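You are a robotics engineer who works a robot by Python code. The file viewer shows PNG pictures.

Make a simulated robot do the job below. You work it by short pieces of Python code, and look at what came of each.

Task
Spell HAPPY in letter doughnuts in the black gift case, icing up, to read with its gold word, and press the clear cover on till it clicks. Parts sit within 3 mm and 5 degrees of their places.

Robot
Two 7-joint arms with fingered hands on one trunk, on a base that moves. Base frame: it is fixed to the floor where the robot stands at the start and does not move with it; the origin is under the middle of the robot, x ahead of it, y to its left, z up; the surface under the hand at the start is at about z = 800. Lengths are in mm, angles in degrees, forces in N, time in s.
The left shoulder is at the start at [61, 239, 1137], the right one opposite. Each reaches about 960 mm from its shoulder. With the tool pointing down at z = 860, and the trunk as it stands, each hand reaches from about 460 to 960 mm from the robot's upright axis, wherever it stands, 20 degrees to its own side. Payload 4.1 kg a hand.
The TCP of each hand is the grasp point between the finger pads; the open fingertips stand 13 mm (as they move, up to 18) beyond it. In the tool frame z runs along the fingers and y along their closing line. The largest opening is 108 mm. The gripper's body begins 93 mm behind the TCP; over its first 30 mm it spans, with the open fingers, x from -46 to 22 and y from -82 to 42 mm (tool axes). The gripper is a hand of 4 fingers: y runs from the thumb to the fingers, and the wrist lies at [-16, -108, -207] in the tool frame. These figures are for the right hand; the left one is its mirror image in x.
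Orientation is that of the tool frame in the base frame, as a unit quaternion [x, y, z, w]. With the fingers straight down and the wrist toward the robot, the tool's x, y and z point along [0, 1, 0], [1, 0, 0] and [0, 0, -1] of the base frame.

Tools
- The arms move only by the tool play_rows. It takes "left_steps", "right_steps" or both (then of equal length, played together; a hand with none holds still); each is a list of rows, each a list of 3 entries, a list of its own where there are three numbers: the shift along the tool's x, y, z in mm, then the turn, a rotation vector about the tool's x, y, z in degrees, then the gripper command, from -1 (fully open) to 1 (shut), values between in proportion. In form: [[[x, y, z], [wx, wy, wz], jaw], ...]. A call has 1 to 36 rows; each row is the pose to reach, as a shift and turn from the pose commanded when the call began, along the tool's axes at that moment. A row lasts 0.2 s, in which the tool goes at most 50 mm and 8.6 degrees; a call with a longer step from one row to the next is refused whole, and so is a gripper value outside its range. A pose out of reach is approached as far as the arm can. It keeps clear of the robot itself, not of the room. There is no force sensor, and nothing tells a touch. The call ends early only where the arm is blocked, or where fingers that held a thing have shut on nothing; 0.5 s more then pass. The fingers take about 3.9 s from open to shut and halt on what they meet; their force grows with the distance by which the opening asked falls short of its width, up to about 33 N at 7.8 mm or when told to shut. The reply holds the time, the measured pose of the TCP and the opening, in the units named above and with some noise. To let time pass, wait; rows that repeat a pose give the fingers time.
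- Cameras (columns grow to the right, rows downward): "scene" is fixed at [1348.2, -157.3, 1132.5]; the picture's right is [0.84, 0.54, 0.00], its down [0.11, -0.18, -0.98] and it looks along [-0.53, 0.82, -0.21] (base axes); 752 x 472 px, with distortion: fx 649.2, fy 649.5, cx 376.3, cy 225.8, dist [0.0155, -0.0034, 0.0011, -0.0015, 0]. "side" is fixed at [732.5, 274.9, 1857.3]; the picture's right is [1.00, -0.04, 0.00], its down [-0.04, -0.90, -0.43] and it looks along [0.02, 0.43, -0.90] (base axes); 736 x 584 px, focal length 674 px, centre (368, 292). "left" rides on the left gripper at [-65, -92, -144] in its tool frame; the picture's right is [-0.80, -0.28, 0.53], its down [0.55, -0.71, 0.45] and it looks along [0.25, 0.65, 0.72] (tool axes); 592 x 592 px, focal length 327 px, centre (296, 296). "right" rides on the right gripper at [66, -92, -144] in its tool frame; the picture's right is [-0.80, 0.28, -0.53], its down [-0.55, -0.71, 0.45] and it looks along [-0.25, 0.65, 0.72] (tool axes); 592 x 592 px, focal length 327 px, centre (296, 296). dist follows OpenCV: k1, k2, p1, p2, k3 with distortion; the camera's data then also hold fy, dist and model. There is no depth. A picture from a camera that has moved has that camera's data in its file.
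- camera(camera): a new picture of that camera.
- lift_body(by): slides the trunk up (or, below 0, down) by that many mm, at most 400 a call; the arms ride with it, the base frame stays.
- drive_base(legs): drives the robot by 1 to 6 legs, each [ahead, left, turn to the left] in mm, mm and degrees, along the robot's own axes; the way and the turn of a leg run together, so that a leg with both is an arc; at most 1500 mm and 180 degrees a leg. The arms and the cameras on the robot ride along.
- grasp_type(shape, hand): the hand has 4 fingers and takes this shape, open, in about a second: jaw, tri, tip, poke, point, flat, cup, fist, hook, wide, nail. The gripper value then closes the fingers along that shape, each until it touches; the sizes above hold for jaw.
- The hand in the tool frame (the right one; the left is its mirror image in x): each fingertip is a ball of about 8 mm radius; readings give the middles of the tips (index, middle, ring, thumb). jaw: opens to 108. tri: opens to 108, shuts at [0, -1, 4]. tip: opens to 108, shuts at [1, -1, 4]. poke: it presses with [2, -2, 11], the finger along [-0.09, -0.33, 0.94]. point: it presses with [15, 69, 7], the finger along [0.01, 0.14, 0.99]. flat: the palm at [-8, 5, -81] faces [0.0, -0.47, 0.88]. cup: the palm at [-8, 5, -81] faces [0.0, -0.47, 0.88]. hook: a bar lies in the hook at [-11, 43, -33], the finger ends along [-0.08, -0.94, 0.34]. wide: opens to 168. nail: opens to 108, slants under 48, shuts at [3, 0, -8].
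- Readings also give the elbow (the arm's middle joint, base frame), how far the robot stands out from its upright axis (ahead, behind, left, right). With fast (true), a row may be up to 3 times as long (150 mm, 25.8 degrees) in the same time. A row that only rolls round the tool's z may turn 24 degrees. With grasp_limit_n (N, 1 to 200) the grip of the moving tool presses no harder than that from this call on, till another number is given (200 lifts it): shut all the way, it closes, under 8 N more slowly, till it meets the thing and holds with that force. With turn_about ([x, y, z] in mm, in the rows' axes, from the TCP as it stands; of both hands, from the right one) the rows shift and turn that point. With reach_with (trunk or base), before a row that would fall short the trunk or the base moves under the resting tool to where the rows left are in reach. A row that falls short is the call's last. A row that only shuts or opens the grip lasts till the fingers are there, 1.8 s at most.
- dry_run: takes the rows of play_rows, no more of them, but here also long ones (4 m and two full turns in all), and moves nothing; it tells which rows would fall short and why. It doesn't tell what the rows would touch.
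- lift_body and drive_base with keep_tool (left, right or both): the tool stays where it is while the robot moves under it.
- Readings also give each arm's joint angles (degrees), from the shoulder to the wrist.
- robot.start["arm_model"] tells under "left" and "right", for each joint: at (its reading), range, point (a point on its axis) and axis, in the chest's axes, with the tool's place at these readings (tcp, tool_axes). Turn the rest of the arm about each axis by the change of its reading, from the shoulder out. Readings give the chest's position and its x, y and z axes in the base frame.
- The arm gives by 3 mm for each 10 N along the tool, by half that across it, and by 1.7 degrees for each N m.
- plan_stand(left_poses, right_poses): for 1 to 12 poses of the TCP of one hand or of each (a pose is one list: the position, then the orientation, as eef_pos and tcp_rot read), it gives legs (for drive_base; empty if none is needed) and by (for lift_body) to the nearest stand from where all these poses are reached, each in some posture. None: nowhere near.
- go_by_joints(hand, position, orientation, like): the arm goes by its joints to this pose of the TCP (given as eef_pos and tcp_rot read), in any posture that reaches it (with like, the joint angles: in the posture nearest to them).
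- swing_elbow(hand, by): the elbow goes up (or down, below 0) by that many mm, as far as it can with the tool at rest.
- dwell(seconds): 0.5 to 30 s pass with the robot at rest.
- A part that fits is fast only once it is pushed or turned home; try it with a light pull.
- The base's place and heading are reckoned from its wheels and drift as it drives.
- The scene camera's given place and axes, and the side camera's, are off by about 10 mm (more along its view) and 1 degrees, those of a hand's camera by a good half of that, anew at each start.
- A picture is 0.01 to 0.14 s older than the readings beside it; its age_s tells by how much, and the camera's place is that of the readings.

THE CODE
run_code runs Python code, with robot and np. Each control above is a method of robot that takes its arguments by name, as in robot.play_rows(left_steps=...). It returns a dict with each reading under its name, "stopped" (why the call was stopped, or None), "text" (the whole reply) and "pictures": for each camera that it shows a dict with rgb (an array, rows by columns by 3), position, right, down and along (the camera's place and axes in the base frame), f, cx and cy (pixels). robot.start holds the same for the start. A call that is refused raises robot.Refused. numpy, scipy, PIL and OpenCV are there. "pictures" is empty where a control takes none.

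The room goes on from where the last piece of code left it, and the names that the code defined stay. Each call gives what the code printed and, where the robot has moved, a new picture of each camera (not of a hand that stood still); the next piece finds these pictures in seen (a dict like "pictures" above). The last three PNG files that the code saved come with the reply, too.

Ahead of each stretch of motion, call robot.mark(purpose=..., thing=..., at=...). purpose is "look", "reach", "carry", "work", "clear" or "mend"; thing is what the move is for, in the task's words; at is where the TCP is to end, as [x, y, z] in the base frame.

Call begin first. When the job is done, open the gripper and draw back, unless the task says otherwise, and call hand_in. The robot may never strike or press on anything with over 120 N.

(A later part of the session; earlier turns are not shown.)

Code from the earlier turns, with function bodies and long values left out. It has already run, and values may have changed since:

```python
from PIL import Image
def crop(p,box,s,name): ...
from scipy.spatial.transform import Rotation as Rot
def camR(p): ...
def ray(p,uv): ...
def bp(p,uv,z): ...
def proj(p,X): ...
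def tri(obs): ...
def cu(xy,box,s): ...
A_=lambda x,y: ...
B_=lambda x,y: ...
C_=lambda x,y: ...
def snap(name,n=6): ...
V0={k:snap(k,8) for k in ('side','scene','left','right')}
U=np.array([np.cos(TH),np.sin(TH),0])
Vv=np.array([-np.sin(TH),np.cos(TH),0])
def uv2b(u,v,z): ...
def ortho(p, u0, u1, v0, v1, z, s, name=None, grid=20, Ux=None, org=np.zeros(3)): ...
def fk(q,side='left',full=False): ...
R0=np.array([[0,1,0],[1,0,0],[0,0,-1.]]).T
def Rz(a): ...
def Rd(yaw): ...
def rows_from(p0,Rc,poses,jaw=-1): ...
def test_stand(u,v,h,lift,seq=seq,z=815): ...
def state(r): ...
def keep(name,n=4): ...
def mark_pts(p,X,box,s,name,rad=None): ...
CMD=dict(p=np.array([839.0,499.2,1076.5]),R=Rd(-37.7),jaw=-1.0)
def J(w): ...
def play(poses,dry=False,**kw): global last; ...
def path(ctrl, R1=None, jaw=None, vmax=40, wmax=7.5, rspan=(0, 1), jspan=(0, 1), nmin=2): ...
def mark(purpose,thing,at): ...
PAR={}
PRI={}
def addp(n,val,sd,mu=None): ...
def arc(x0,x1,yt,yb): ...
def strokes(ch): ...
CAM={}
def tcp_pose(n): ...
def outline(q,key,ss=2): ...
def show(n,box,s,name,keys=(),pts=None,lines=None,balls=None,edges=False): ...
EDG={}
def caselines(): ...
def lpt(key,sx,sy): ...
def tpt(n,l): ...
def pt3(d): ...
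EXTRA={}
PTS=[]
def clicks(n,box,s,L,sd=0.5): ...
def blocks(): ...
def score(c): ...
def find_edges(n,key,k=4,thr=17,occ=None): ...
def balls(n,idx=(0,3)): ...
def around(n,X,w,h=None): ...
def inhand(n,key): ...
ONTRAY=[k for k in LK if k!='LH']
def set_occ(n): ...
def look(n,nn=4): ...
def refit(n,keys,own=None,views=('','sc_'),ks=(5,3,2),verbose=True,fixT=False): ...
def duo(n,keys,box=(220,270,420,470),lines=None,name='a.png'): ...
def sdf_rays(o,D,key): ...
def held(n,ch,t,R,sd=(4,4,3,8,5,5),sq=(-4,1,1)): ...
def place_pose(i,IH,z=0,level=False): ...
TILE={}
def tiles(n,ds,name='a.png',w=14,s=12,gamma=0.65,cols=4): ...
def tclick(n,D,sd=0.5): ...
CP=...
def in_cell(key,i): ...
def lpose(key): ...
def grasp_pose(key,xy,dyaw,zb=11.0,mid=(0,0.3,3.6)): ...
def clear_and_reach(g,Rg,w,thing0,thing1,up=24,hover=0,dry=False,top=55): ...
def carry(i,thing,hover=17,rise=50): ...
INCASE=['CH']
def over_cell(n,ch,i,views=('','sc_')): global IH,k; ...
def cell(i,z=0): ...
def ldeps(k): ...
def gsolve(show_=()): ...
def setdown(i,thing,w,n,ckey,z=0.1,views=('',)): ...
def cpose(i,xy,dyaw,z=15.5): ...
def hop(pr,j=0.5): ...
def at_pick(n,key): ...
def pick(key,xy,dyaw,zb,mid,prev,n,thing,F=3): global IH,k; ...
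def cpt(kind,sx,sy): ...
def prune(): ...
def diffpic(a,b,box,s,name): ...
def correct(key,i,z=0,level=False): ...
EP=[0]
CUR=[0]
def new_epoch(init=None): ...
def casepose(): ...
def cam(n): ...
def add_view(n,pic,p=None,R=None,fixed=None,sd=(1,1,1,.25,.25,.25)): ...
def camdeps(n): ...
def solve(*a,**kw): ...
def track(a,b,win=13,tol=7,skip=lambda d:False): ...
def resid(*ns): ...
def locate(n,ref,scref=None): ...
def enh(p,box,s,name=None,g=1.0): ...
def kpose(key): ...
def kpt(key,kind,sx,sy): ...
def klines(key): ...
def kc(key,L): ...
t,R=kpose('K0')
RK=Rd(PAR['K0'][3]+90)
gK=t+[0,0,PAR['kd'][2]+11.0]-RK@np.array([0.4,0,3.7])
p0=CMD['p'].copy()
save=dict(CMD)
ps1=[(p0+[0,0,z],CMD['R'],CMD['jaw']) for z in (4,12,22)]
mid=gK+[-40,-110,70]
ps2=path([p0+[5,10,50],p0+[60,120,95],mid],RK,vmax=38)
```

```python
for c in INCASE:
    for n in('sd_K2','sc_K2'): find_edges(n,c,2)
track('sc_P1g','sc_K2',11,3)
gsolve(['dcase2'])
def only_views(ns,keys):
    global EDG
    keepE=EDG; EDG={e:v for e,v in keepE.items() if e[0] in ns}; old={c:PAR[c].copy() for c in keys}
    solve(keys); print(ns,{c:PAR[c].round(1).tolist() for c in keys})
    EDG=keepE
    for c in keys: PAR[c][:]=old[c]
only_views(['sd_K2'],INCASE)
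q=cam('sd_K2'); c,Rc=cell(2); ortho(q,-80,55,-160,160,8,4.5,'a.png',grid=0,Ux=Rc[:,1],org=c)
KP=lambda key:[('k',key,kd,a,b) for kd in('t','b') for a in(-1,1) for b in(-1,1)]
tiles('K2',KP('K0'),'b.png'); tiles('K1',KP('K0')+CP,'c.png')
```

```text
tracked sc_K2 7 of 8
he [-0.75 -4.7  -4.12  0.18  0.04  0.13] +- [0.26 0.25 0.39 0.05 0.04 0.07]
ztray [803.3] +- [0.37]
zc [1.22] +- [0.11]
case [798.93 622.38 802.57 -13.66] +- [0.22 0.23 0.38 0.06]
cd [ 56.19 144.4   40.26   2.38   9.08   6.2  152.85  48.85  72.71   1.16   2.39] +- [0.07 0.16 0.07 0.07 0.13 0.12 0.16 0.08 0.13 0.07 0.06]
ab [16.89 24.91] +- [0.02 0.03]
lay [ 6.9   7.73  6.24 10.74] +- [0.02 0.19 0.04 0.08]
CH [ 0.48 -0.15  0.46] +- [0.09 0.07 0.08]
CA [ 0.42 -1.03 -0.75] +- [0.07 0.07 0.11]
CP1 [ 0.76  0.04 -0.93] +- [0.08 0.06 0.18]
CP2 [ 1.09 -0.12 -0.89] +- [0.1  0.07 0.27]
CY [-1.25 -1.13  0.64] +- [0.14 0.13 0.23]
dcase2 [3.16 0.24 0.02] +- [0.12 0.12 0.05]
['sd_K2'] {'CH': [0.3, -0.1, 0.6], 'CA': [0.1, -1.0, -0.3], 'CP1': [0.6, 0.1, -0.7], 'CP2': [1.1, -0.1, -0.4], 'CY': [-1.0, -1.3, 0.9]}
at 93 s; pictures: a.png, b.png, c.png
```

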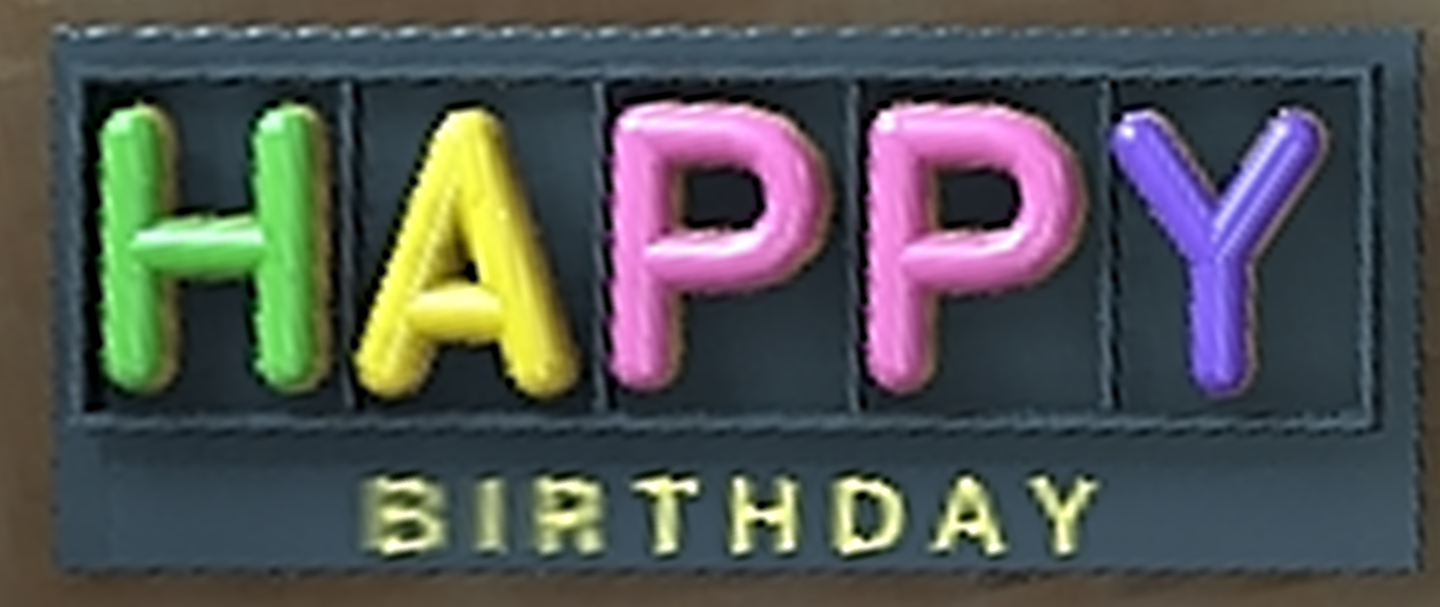

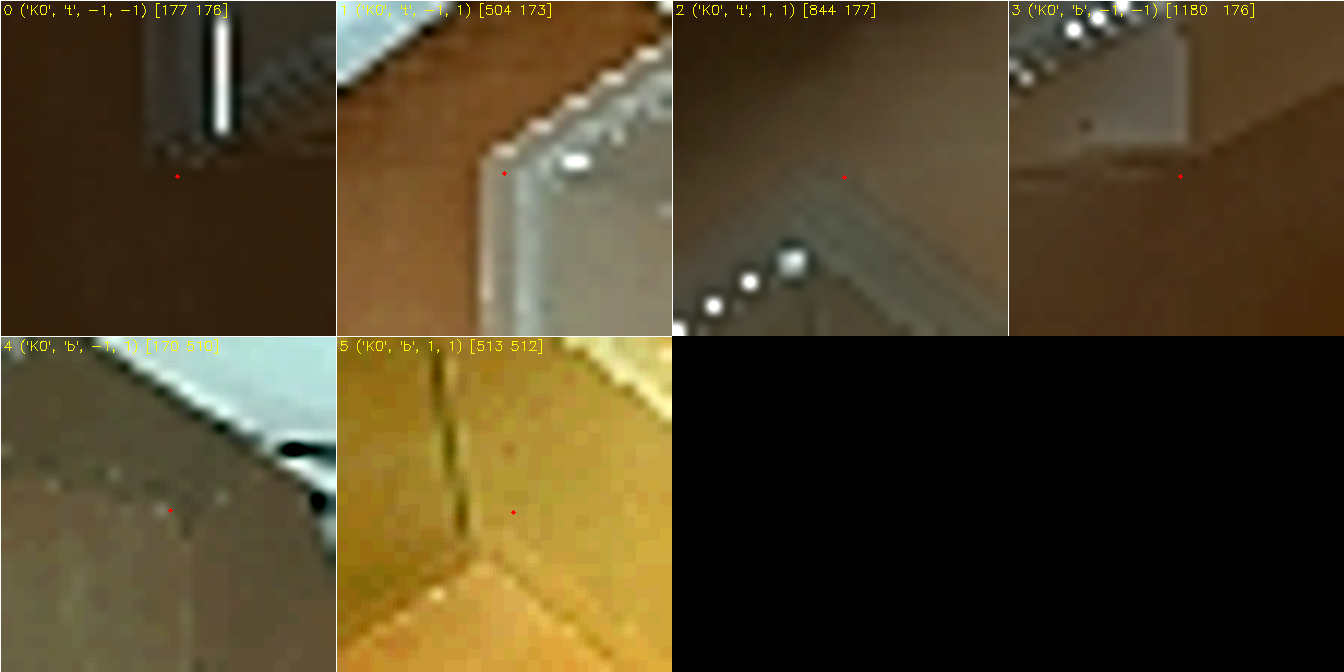

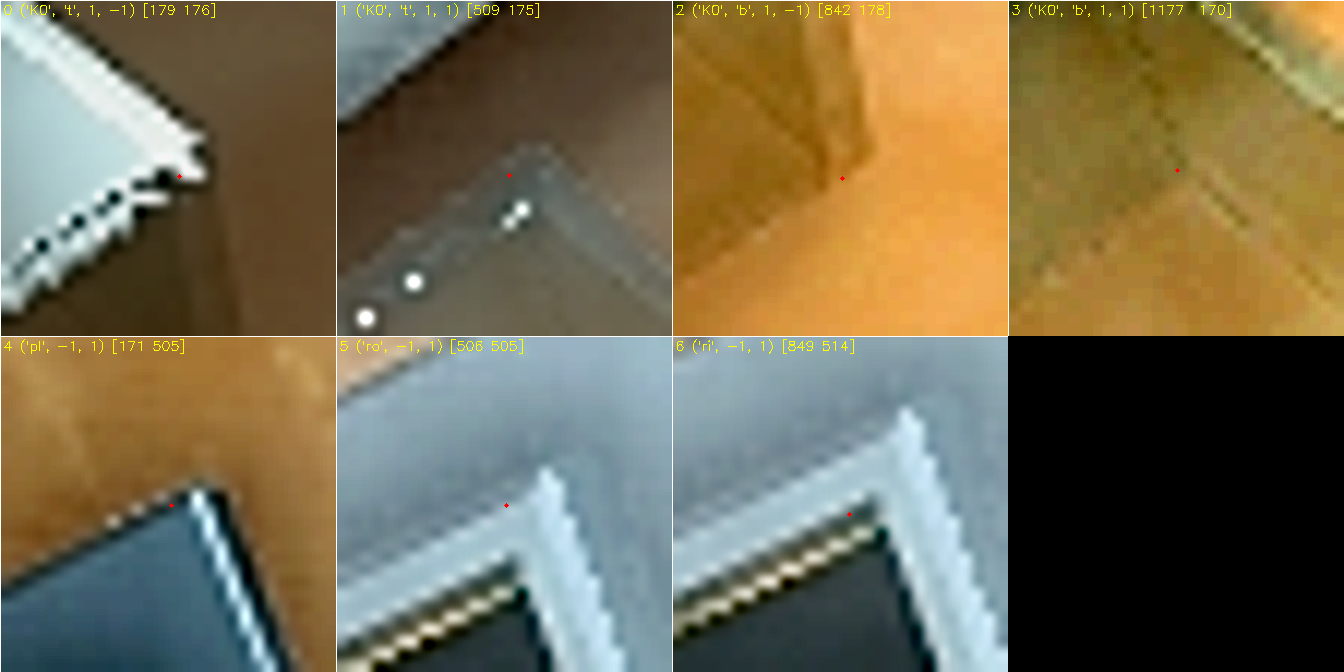

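```python
mu,s_=PRI['kd']; addp('kd',np.r_[PAR['kd'],2],np.r_[s_,1],np.r_[mu,2])
def kpt(key,kind,sx,sy):
    Lx,Ly,H,a,b,h,w=PAR['kd']; t,R=kpose(key)
    return t+R@np.array({'t':(sx*Lx,sy*Ly,H),'b':(sx*Lx,sy*Ly,0),'kt':(sx*a,sy*b,H+h),'kb':(sx*a,sy*b,H),'bi':(sx*(Lx-w),sy*(Ly-w),0),'ti':(sx*(Lx-w),sy*(Ly-w),H-w)}[kind])
EXTRA['k']=kpt
def tclick2(n,i,kind,xy,sd=0.5):
    d,b,off,s=TILE[n][i]; PTS.append((n,d[:2]+(kind,)+d[3:],(np.array(xy)-off)/s+b,sd))
tclick('K2',{0:(142,170),1:(480,160),2:(826,168),3:(1160,166)},0.4); tclick2('K2',5,'bi',(478,562)); tclick2('K2',2,'ti',(803,256))
tclick('K1',{0:(212,150),1:(534,142),2:(872,158),4:(200,486),5:(547,467),6:(881,493)},0.5); tclick2('K1',3,'bi',(1193,172))
solve(['TK1','TK2'],it=1);solve(['TK1','TK2'],it=1); find_edges('K1','CH',2)
gsolve(['K0','kd','TK1','TK2','dcase2']); resid('K1','K2')
t,R=kpose('K0'); print([ (R.T@(b-t)).round(1) for b in balls('K2',(0,1,3))])
RK=Rd(PAR['K0'][3]+90); gK=t+[0,0,PAR['kd'][2]+11.3]-RK@np.array([0.3,0,3.7])-PAR['TK2'][:3]*[.6,.6,0]; print(gK,CMD['p'])
if abs(gK[2]-846)<2:
    mark('reach','clear cover',gK); play(path([gK+[0,0,13],gK],RK,vmax=10)+[(gK,RK,1.0)],grasp_limit_n=14); look('K3',8)
    addp('K3',PAR['K0'],[3,3,.5,4,1,.3]); tiles('K3',KP('K3'),'a.png',w=24,s=7)
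```

```text
he [-0.75 -4.7  -4.14  0.18  0.05  0.13] +- [0.25 0.24 0.39 0.05 0.04 0.07]
ztray [803.3] +- [0.37]
zc [1.21] +- [0.11]
case [798.93 622.4  802.59 -13.66] +- [0.21 0.22 0.38 0.06]
cd [ 56.2  144.43  40.28   2.41   9.06   6.19 152.87  48.85  72.72   1.16   2.41] +- [0.07 0.15 0.07 0.07 0.13 0.12 0.16 0.08 0.13 0.07 0.06]
ab [16.89 24.91] +- [0.02 0.03]
lay [ 6.91  7.73  6.24 10.74] +- [0.02 0.19 0.04 0.08]
CH [ 0.47 -0.14  0.46] +- [0.09 0.07 0.08]
CA [ 0.42 -1.03 -0.76] +- [0.07 0.07 0.11]
CP1 [ 0.76  0.04 -0.93] +- [0.08 0.06 0.18]
CP2 [ 1.09 -0.12 -0.88] +- [0.1  0.07 0.27]
CY [-1.25 -1.13  0.64] +- [0.14 0.13 0.23]
K0 [982.23 928.56 799.79 -16.     0.    -0.  ] +- [0.4  0.51 0.54 0.13 0.01 0.01]
kd [148.88  44.5   31.77  24.67   8.35  16.58   2.49] +- [0.28 0.16 0.31 0.2  0.37 0.34 0.2 ]
TK1 [-1.56  0.45  0.33 -0.12  0.3   0.11] +- [0.55 0.44 0.48 0.2  0.18 0.1 ]
TK2 [ 0.65 -0.76 -0.83 -0.07 -0.1   0.02] +- [0.59 0.51 0.47 0.19 0.18 0.16]
dcase2 [3.15 0.25 0.01] +- [0.11 0.12 0.05]
K1 [0.1, 0.1, 0.2, 0.4, 1.0, 0.4, 0.4]
K2 [0.3, 0.1, 0.4, 0.2, 0.1, 0.8]
[array([10.7, 23.4, 64.1]), array([-8.5, 24.8, 62.2]), array([ -1.2, -25.8,  64.5])]
[982.13 928.93 846.56] [982.61 928.32 867.79]
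rows 6 stopped None t 96.4 pos [981.9 927.1 846.8] err [-0.23 -1.83  0.24] roterr [-0.08  0.24 -0.21] w 11.9 
 tips [[-8.5, 11.2, 3.2], [9.8, 11.0, 3.7], [27.5, -7.4, -65.0], [-0.2, -16.2, 3.4]] 
 q [-10.6  93.  -33.8  63.8  69.3 -51.5 102.3] elbow [630.0, 746.6, 1205.1] chest [198.9, 300.5, 1204.5]
30 K3 cam in tool [ -64.86  -92.06 -145.21] [ -34.29  -48.27 -141.33]
  cam-derived tcp - cmd [-1.23 -1.95  1.25] [-0.01  0.21 -0.19]
at 96 s; pictures: scene, left, side, a.png
```

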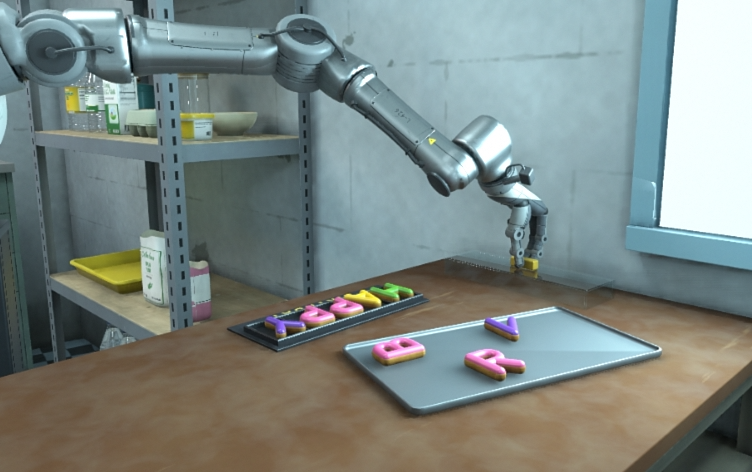

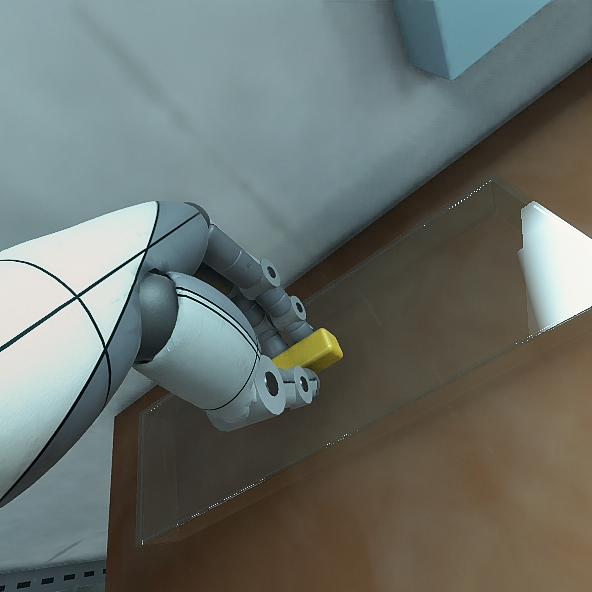

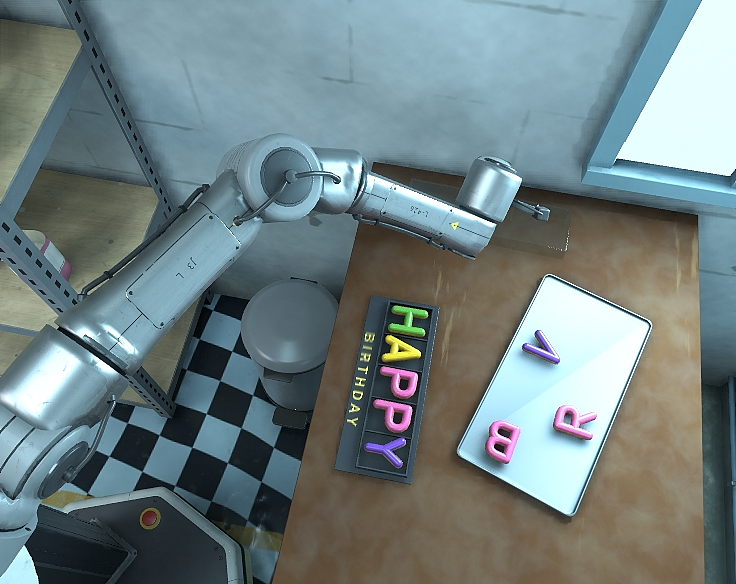

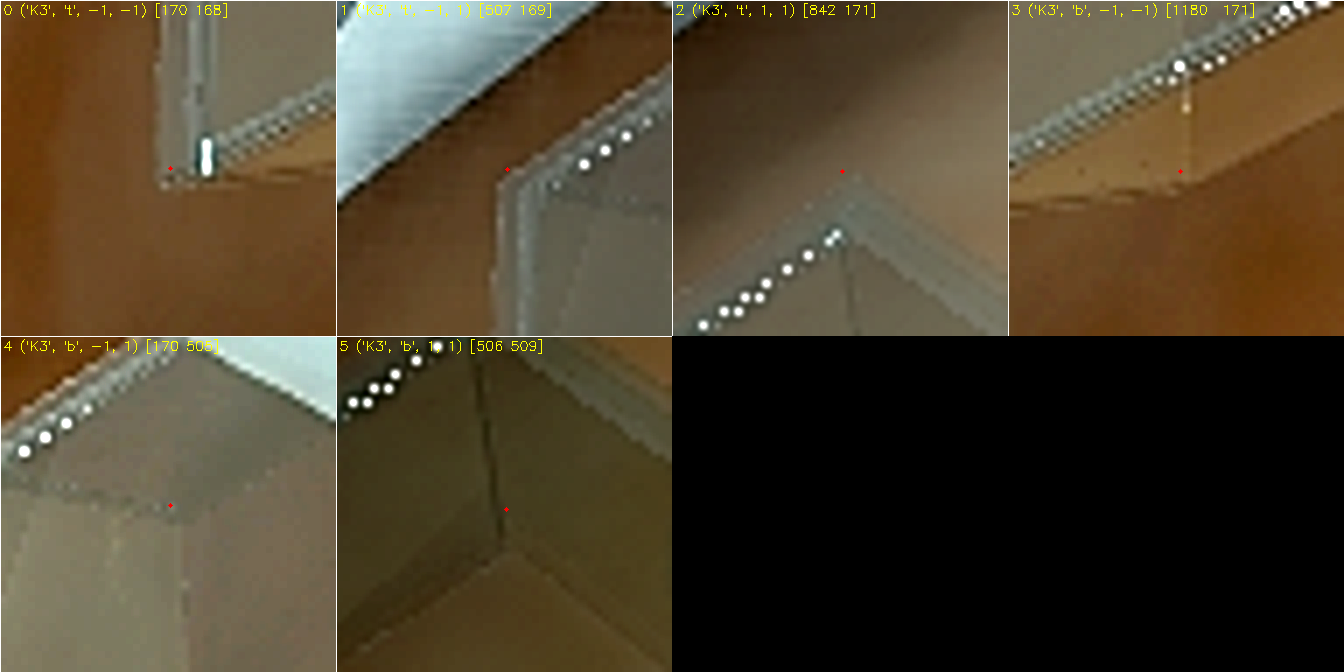

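```python
tclick('K3',{0:(157,189),1:(497,181),2:(848,172)},0.4); tclick2('K3',5,'bi',(506,555)); tclick2('K3',2,'ti',(841,234)); tclick2('K3',4,'bi',(184,523)); tclick2('K3',3,'bi',(1192,184),0.8)
PRI['TK3'][0][:]=PAR['TK2']*0.7; PRI['TK3'][1][:]=[.6,.6,.6,.12,.12,.12]
for _ in range(3): solve(['K3','TK3'],it=1)
solve(['K3','TK3'],verbose=True); resid('K3')
def kinhand(n,key):
    p,Rt=tcp_pose(n); t,R=kpose(key); a,b=Rt.T@(t-p),Rt.T@R; print('cover in hand',a,Rot.from_matrix(Rd(90)@b).as_rotvec(degrees=True),[ (R.T@(x-t)).round(1).tolist() for x in balls(n,(0,1,3))]); return a,b
KH=kinhand('K3','K3')
c,Rc=casepose(); Rt=Rc@KH[1].T; M=Rt@R0.T; Rt=Rd(np.degrees(np.arctan2(M[1,0],M[0,0]))); pK=c-Rt@KH[0]; p0=CMD['p']; print(pK)
ps=path([p0+[0,0,65],p0+[-5,-25,70],pK+[10,30,70],pK+[0,0,65],pK+[0,0,30]],Rt,rspan=(0.2,0.9),vmax=26,wmax=6.5)
for p,R,j in ps:
    cs=np.array([p+R@(KH[0]+KH[1]@np.array([sx*149,sy*45,0])) for sx in(-1,1) for sy in(-1,1)]); print(int((cs@Vv).max()),int(cs[:,2].min()),end=' | ')
if 'every row' in play(ps+[(pK-[0,0,15],Rt,1.0)],dry=True)['text']:
    mark('carry','clear cover',pK); play(ps); look('K4',8)
    p,R=tcp_pose('K4'); t=p+R@KH[0]; Rk=R@KH[1]; addp('K4',list(t)+[np.degrees(np.arctan2(Rk[1,0],Rk[0,0])),0,0],[4,4,3,4,4,4])
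    refit('K4',ONTRAY+INCASE); tiles('K4',KP('K4'),'a.png',w=24,s=7); tiles('K4',CP,'b.png')
```

```text
K3 [982.17 926.79 799.84 -15.9   -0.36   0.02] +- [0.83 0.62 0.4  0.24 0.32 0.25]
TK3 [ 0.45 -0.46 -0.64 -0.04 -0.07  0.01] +- [0.59 0.59 0.41 0.12 0.12 0.12]
K3 [0.2, 0.5, 0.7, 0.9, 0.3, 0.7, 4.4]
cover in hand [ 0.01 -1.72 46.08] [-0.34  0.1   0.09] [[8.5, 12.6, 43.0], [-9.8, 12.5, 42.4], [0.1, -14.7, 42.6]]
[800.09 618.87 848.68]
1181 808 | 1178 824 | 1162 842 | 1140 852 | 1132 856 | 1128 859 | 1123 862 | 1117 863 | 1109 864 | 1101 865 | 1091 866 | 1079 866 | 1066 866 | 1050 865 | 1033 864 | 1015 863 | 994 861 | 972 858 | 949 851 | 938 840 | 937 832 | 22 rows: every row is in reach
rows 21 stopped None t 101.9 pos [800.4 617.6 880.2] err [ 0.31 -1.27  1.52] roterr [-0.07  0.09 -0.07] w 11.3 
 tips [[-10.3, 11.0, 3.7], [8.8, 12.0, 3.9], [27.0, -5.5, -71.2], [-0.2, -16.2, 3.4]] 
 q [  59.5  127.8 -126.4  118.2  -42.1  -12.7  148.5] elbow [532.5, 766.2, 1359.7] chest [198.8, 299.9, 1204.0]
31 K4 cam in tool [ -67.07  -91.15 -142.98] [ -34.38  -48.19 -141.44]
  cam-derived tcp - cmd [ 0.32 -2.3   0.28] [-0.06  0.06  0.08]
TK4 [ 0.47 -0.66 -0.3  -0.1  -0.1   0.13] +- [0.1  0.12 0.13 0.07 0.05 0.03]
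at 102 s; pictures: scene, left, side, a.png, b.png
```

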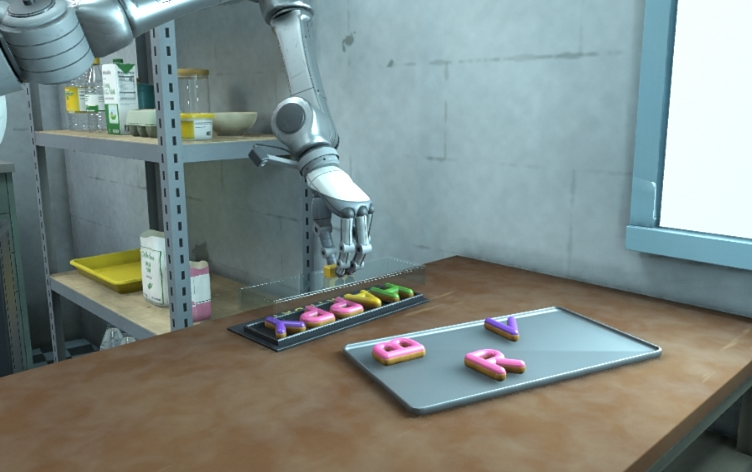

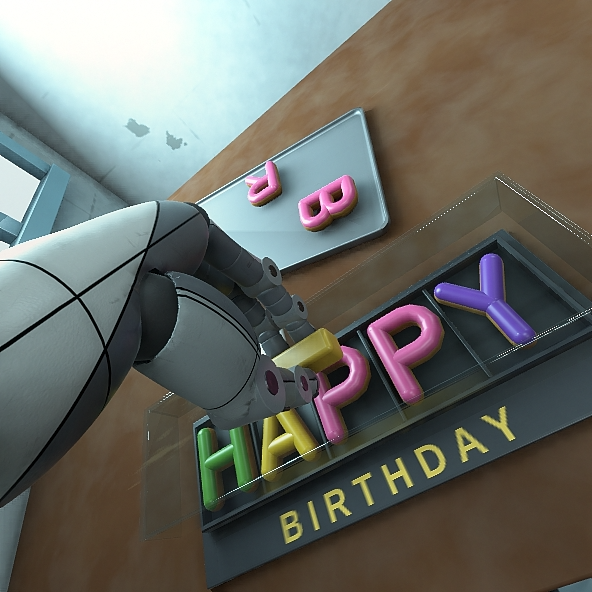

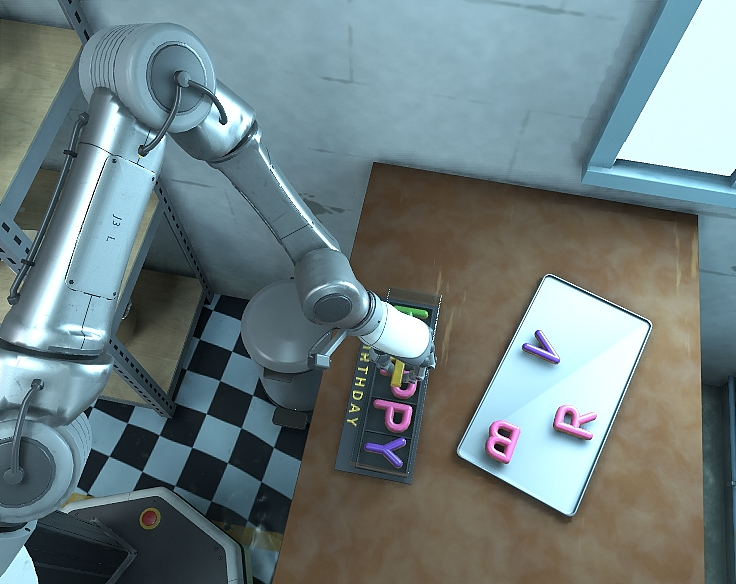

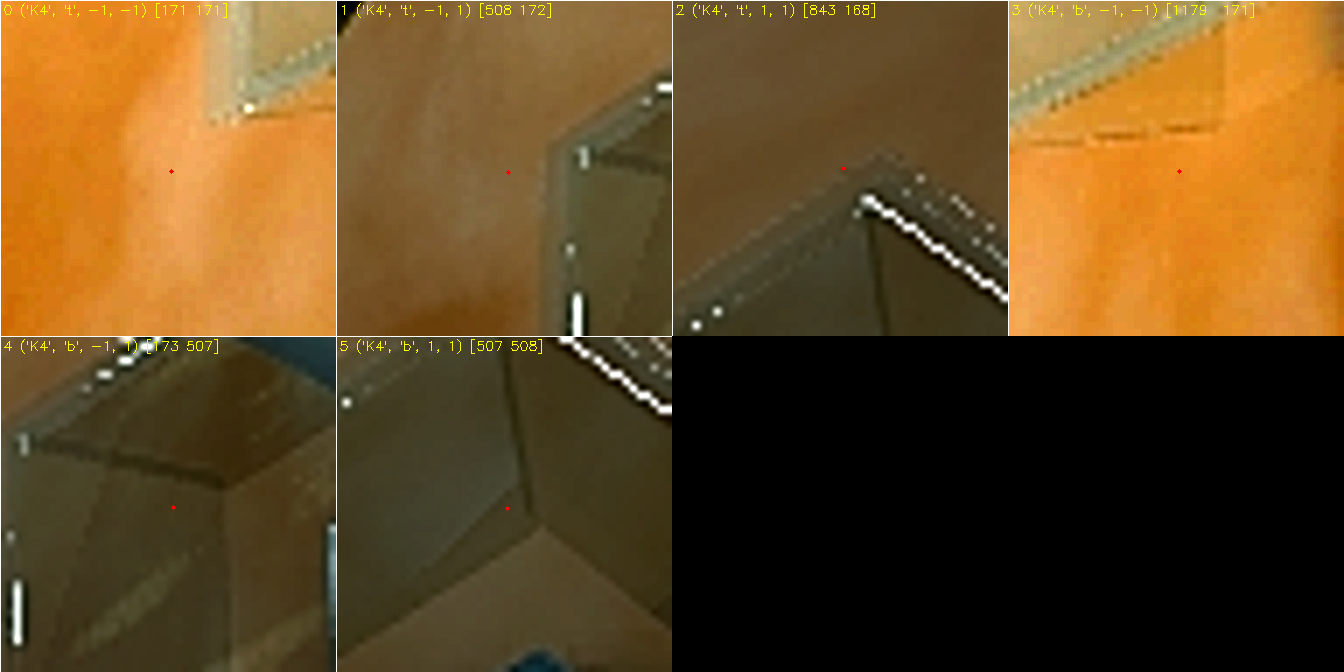

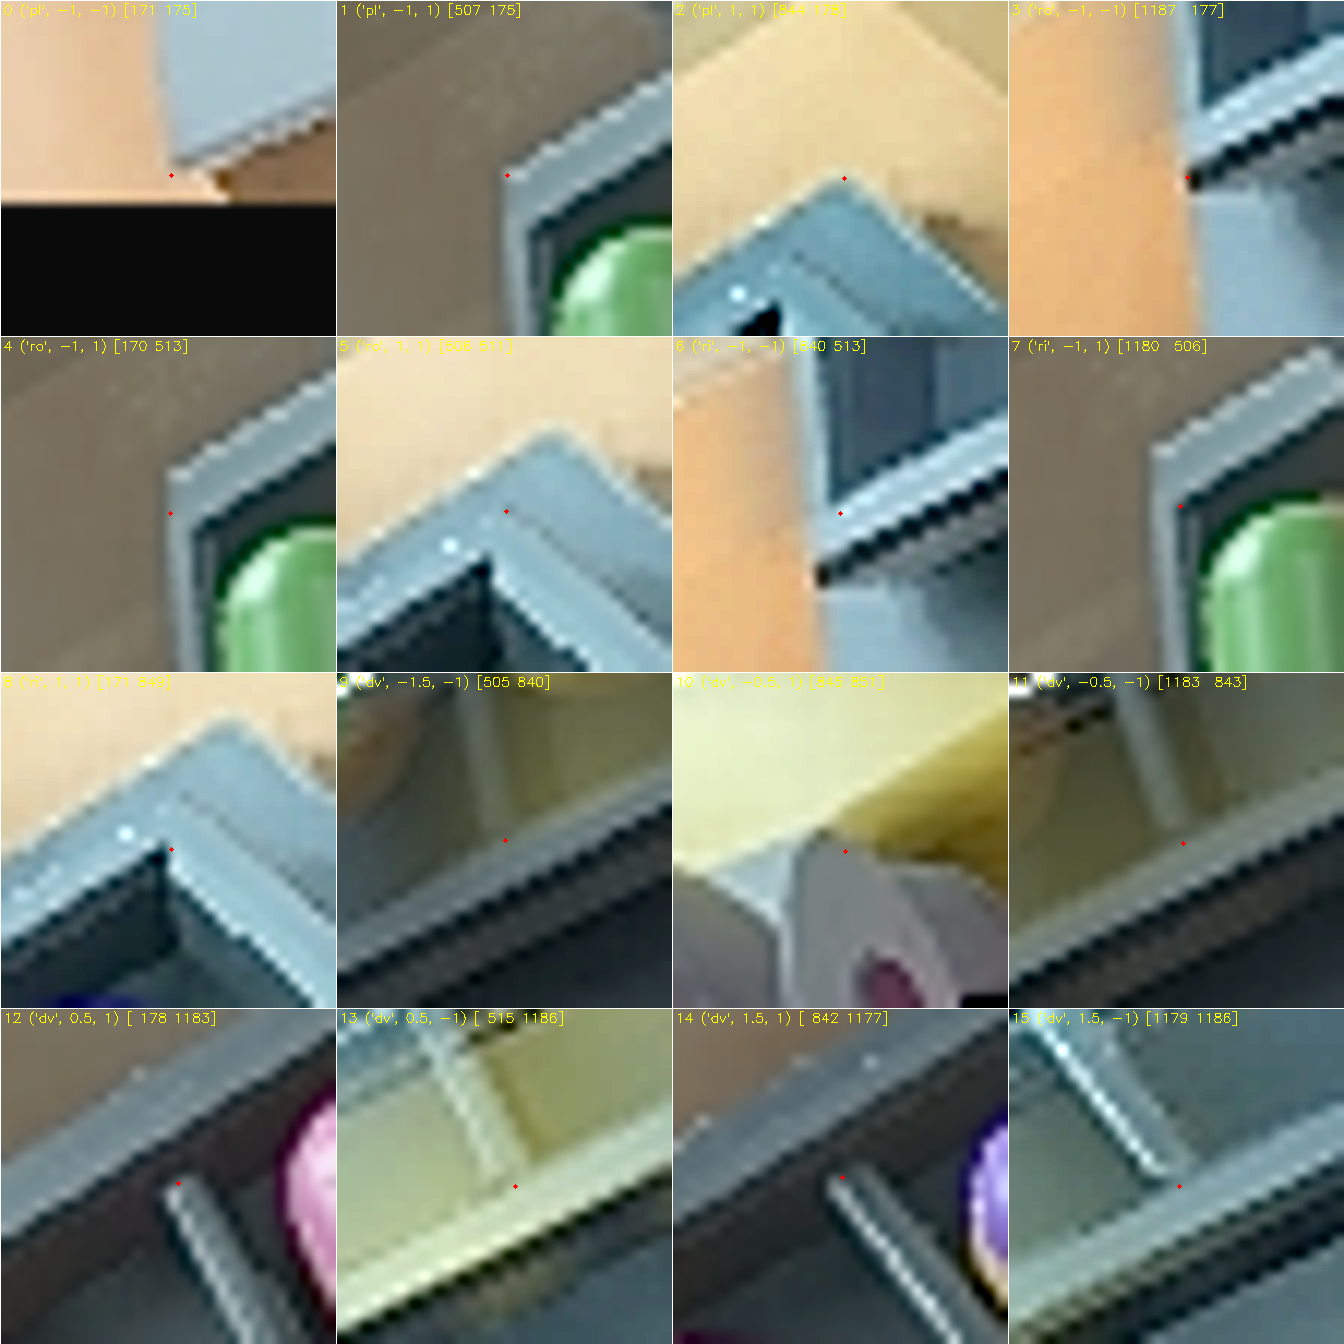

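```python
tclick('K4',{0:(172,170),2:(842,174),3:(1180,176),5:(508,511),6:(832,516),8:(166,843),12:(177,1182),14:(845,1172)},0.4)
tiles('K4',KP('K4'),'a.png',w=24,s=7)
tclick('K4',{0:(207,125),1:(546,151),2:(880,146)},0.4); tclick2('K4',5,'bi',(535,526)); tclick2('K4',2,'ti',(868,207)); tclick2('K4',4,'bi',(226,492))
for _ in range(4): solve(['K4','TK4'],it=1)
solve(['K4','TK4'],verbose=True); resid('K4')
def kvs(key):
    t,R=kpose(key); c,Rc=casepose(); print(key,'vs case',Rc.T@(t-c),Rot.from_matrix(Rc.T@R).as_rotvec(degrees=True))
    for sx in(-1,1):
        print('   end',sx,Rc.T@(t+R@np.array([sx*146.4,0,0])-c)-[sx*146.4,0,0])
kvs('K4'); KH=kinhand('K4','K4')
enh(CAM['sc_K4']['pic'],(222,245,436,355),7,'a.png'); show('sc_K4',(222,245,436,355),7,'b.png',lines=klines('K4'))
tiles('sd_K4',KP('K4')+CP[:4],'c.png',w=9,s=18)
```

```text
K4 [ 798.15  619.16  832.41 -105.12    0.21   -1.78] +- [0.29 1.19 0.53 0.44 0.44 0.57]
TK4 [ 0.42 -0.65 -0.38 -0.09 -0.12  0.13] +- [0.08 0.11 0.1  0.06 0.05 0.03]
K4 [0.4, 0.3, 0.6, 0.1, 0.6, 0.5, 0.1, 0.4, 0.1, 0.2, 0.6, 0.5, 0.3, 0.3]
K4 vs case [ 0.19 -0.24 29.82] [ 0.19 -1.78 -1.47]
   end -1 [ 0.3   3.53 25.28]
   end 1 [ 0.07 -4.01 34.36]
cover in hand [ 0.41 -2.63 45.88] [ 0.05 -1.72 -1.51] [[11.6, 14.0, 41.8], [-7.5, 14.5, 42.2], [2.2, -13.5, 42.5]]
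at 102 s; pictures: a.png, b.png, c.png
```

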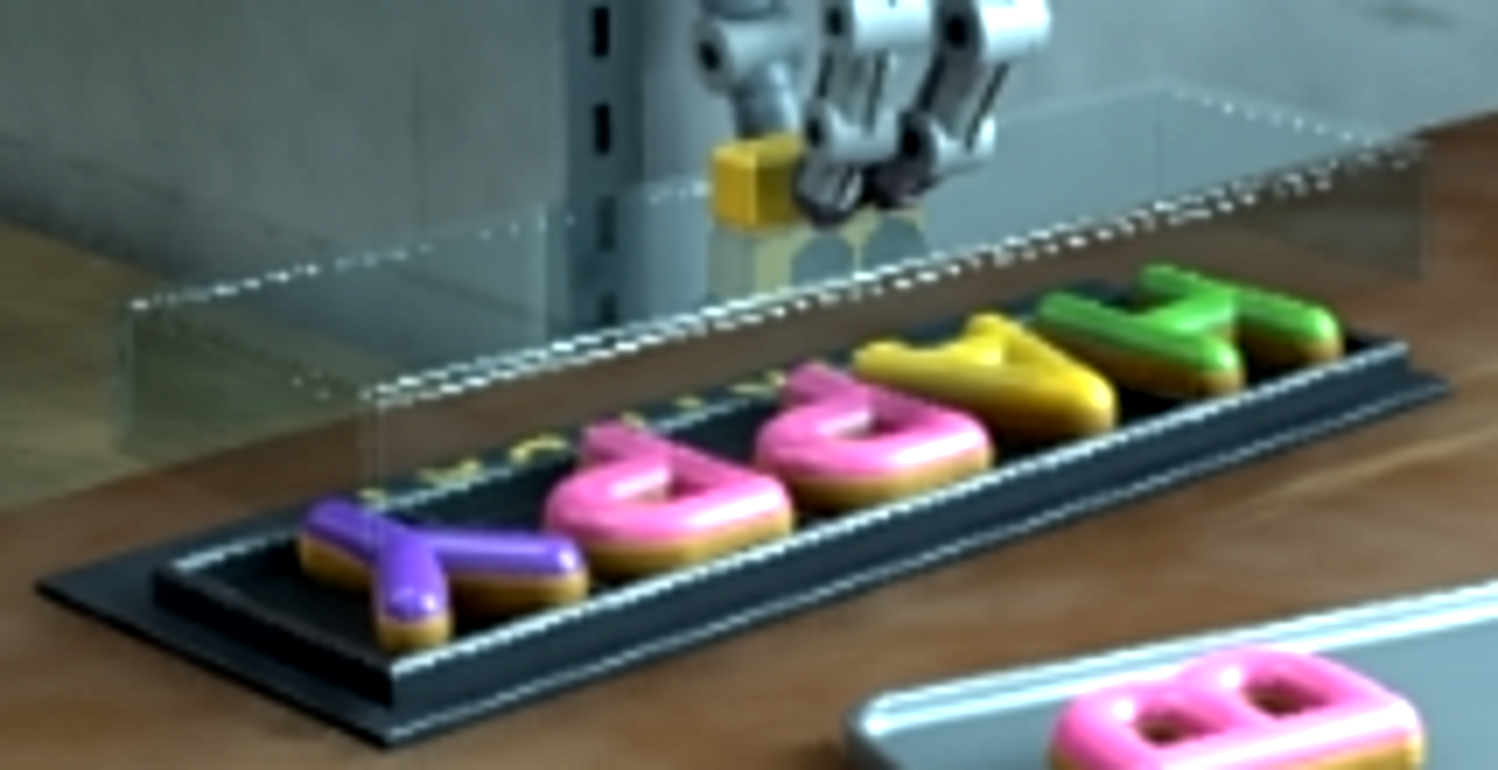

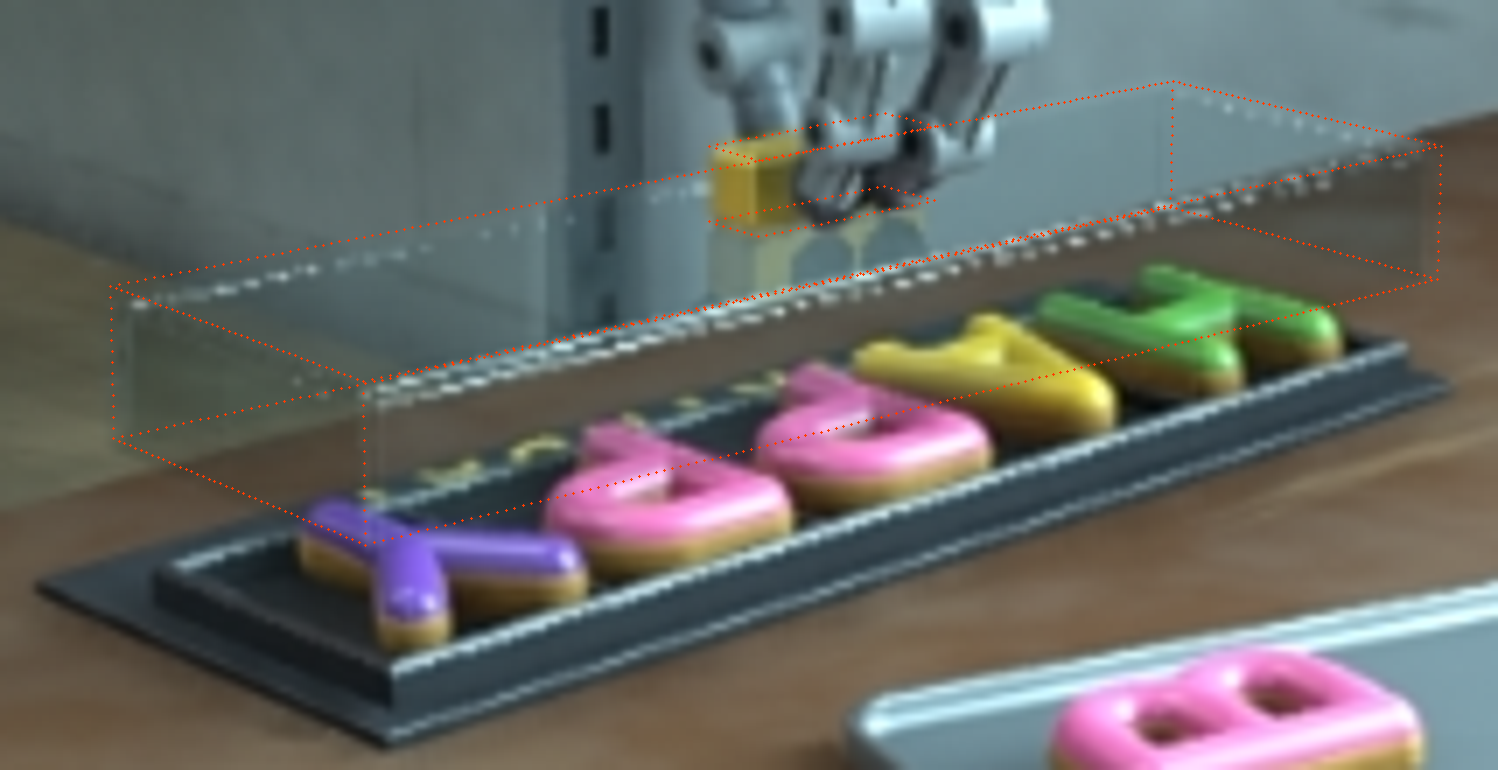

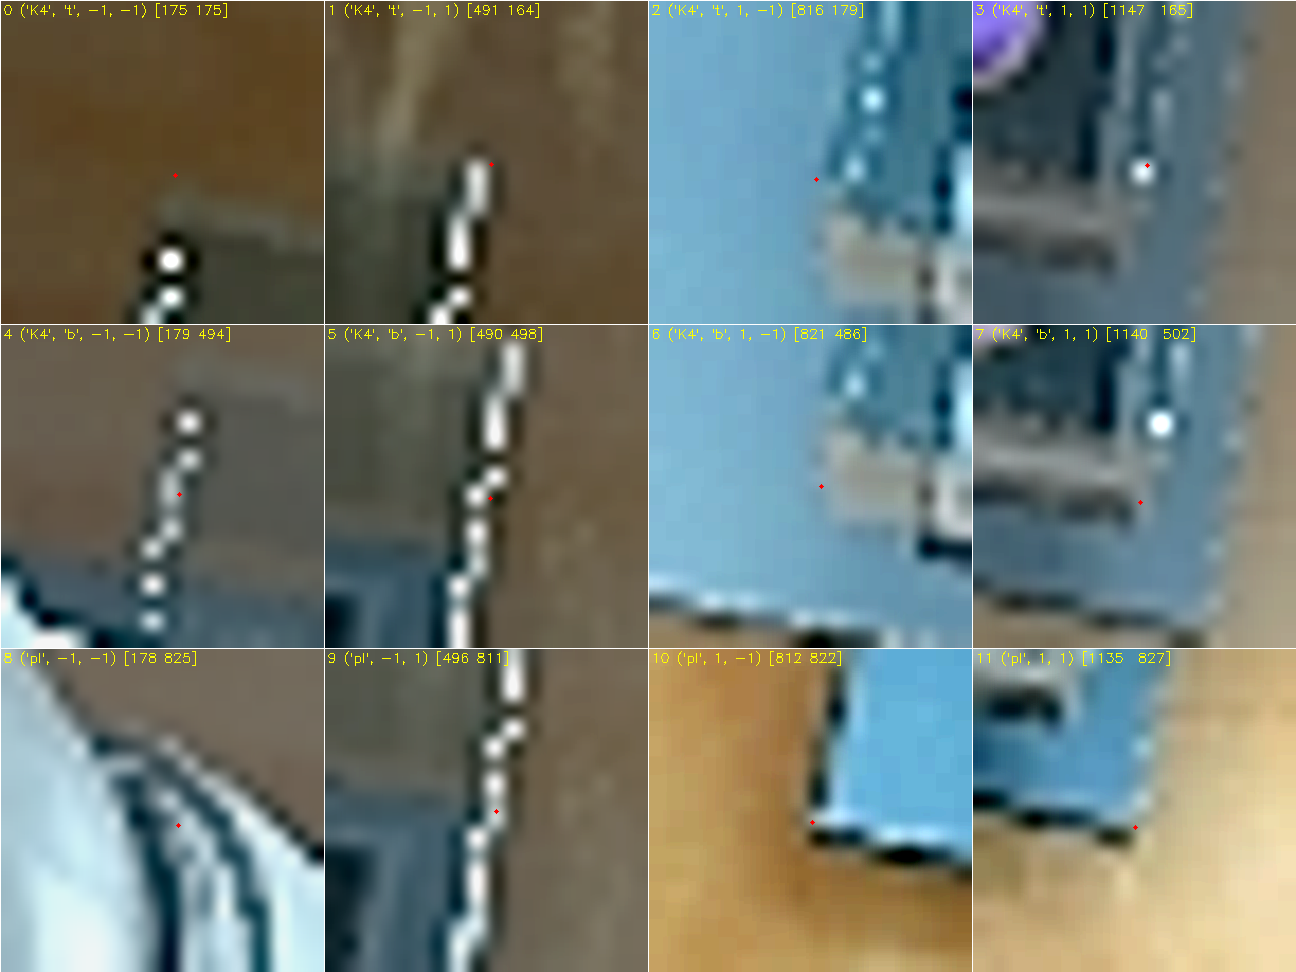

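```python
clicks('sc_K4',(222,245),7,kc('K4',[('t',1,-1,(116,296)),('t',1,1,(366,392)),('t',-1,1,(1432,143)),('b',-1,1,(1426,277)),('t',-1,-1,(1165,83)),('b',1,-1,(117,449))]))
tclick('sd_K4',{0:(166,192),1:(487,165),6:(824,516)},0.5)
for _ in range(3): solve(['K4','TK4'],it=1)
solve(['K4','TK4','kd','K0','K3','TK1','TK2','TK3'],verbose=['K4','kd']); resid('K4','sc_K4','sd_K4'); kvs('K4'); KH=kinhand('K4','K4')
def dshow(n,ref,box,s,name,lines=None,g=5):
    q=cam(n); q=dict(q); q['rgb']=np.clip(128+g*(q['rgb'].astype(int)-CAM[ref]['pic']['rgb']),0,255).astype(np.uint8); show(q,box,s,name,lines=lines)
dshow('sc_K4','sc_K2',(222,245,436,355),7,'a.png',klines('K4')); dshow('sd_K4','sd_K2',(335,280,455,490),6.5,'b.png',klines('K4'))
show('K4',(120,150,592,592),3,'c.png',lines=klines('K4'));
```

```text
K4 [ 798.29  618.    831.98 -104.72    0.05   -1.29] +- [0.17 0.21 0.27 0.08 0.24 0.09]
kd [148.7   44.4   32.05  24.67   8.37  16.48   2.63] +- [0.16 0.1  0.2  0.2  0.37 0.33 0.11]
K4 [0.4, 0.3, 0.6, 0.1, 0.6, 0.5, 0.1, 0.4, 0.2, 0.4, 0.5, 0.2, 0.3, 0.2]
sc_K4 [1.0, 0.2, 0.6, 0.9, 0.8, 0.6]
sd_K4 [0.4, 0.3, 0.7]
K4 vs case [ 1.28  0.17 29.38] [ 0.04 -1.29 -1.07]
   end -1 [ 1.34  2.89 26.08]
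   end 1 [ 1.22 -2.56 32.69]
cover in hand [-0.69 -2.23 46.32] [-0.1  -1.22 -1.1 ] [[10.3, 13.3, 42.4], [-8.9, 14.0, 42.6], [0.7, -14.0, 42.9]]
at 102 s; pictures: a.png, b.png, c.png
```

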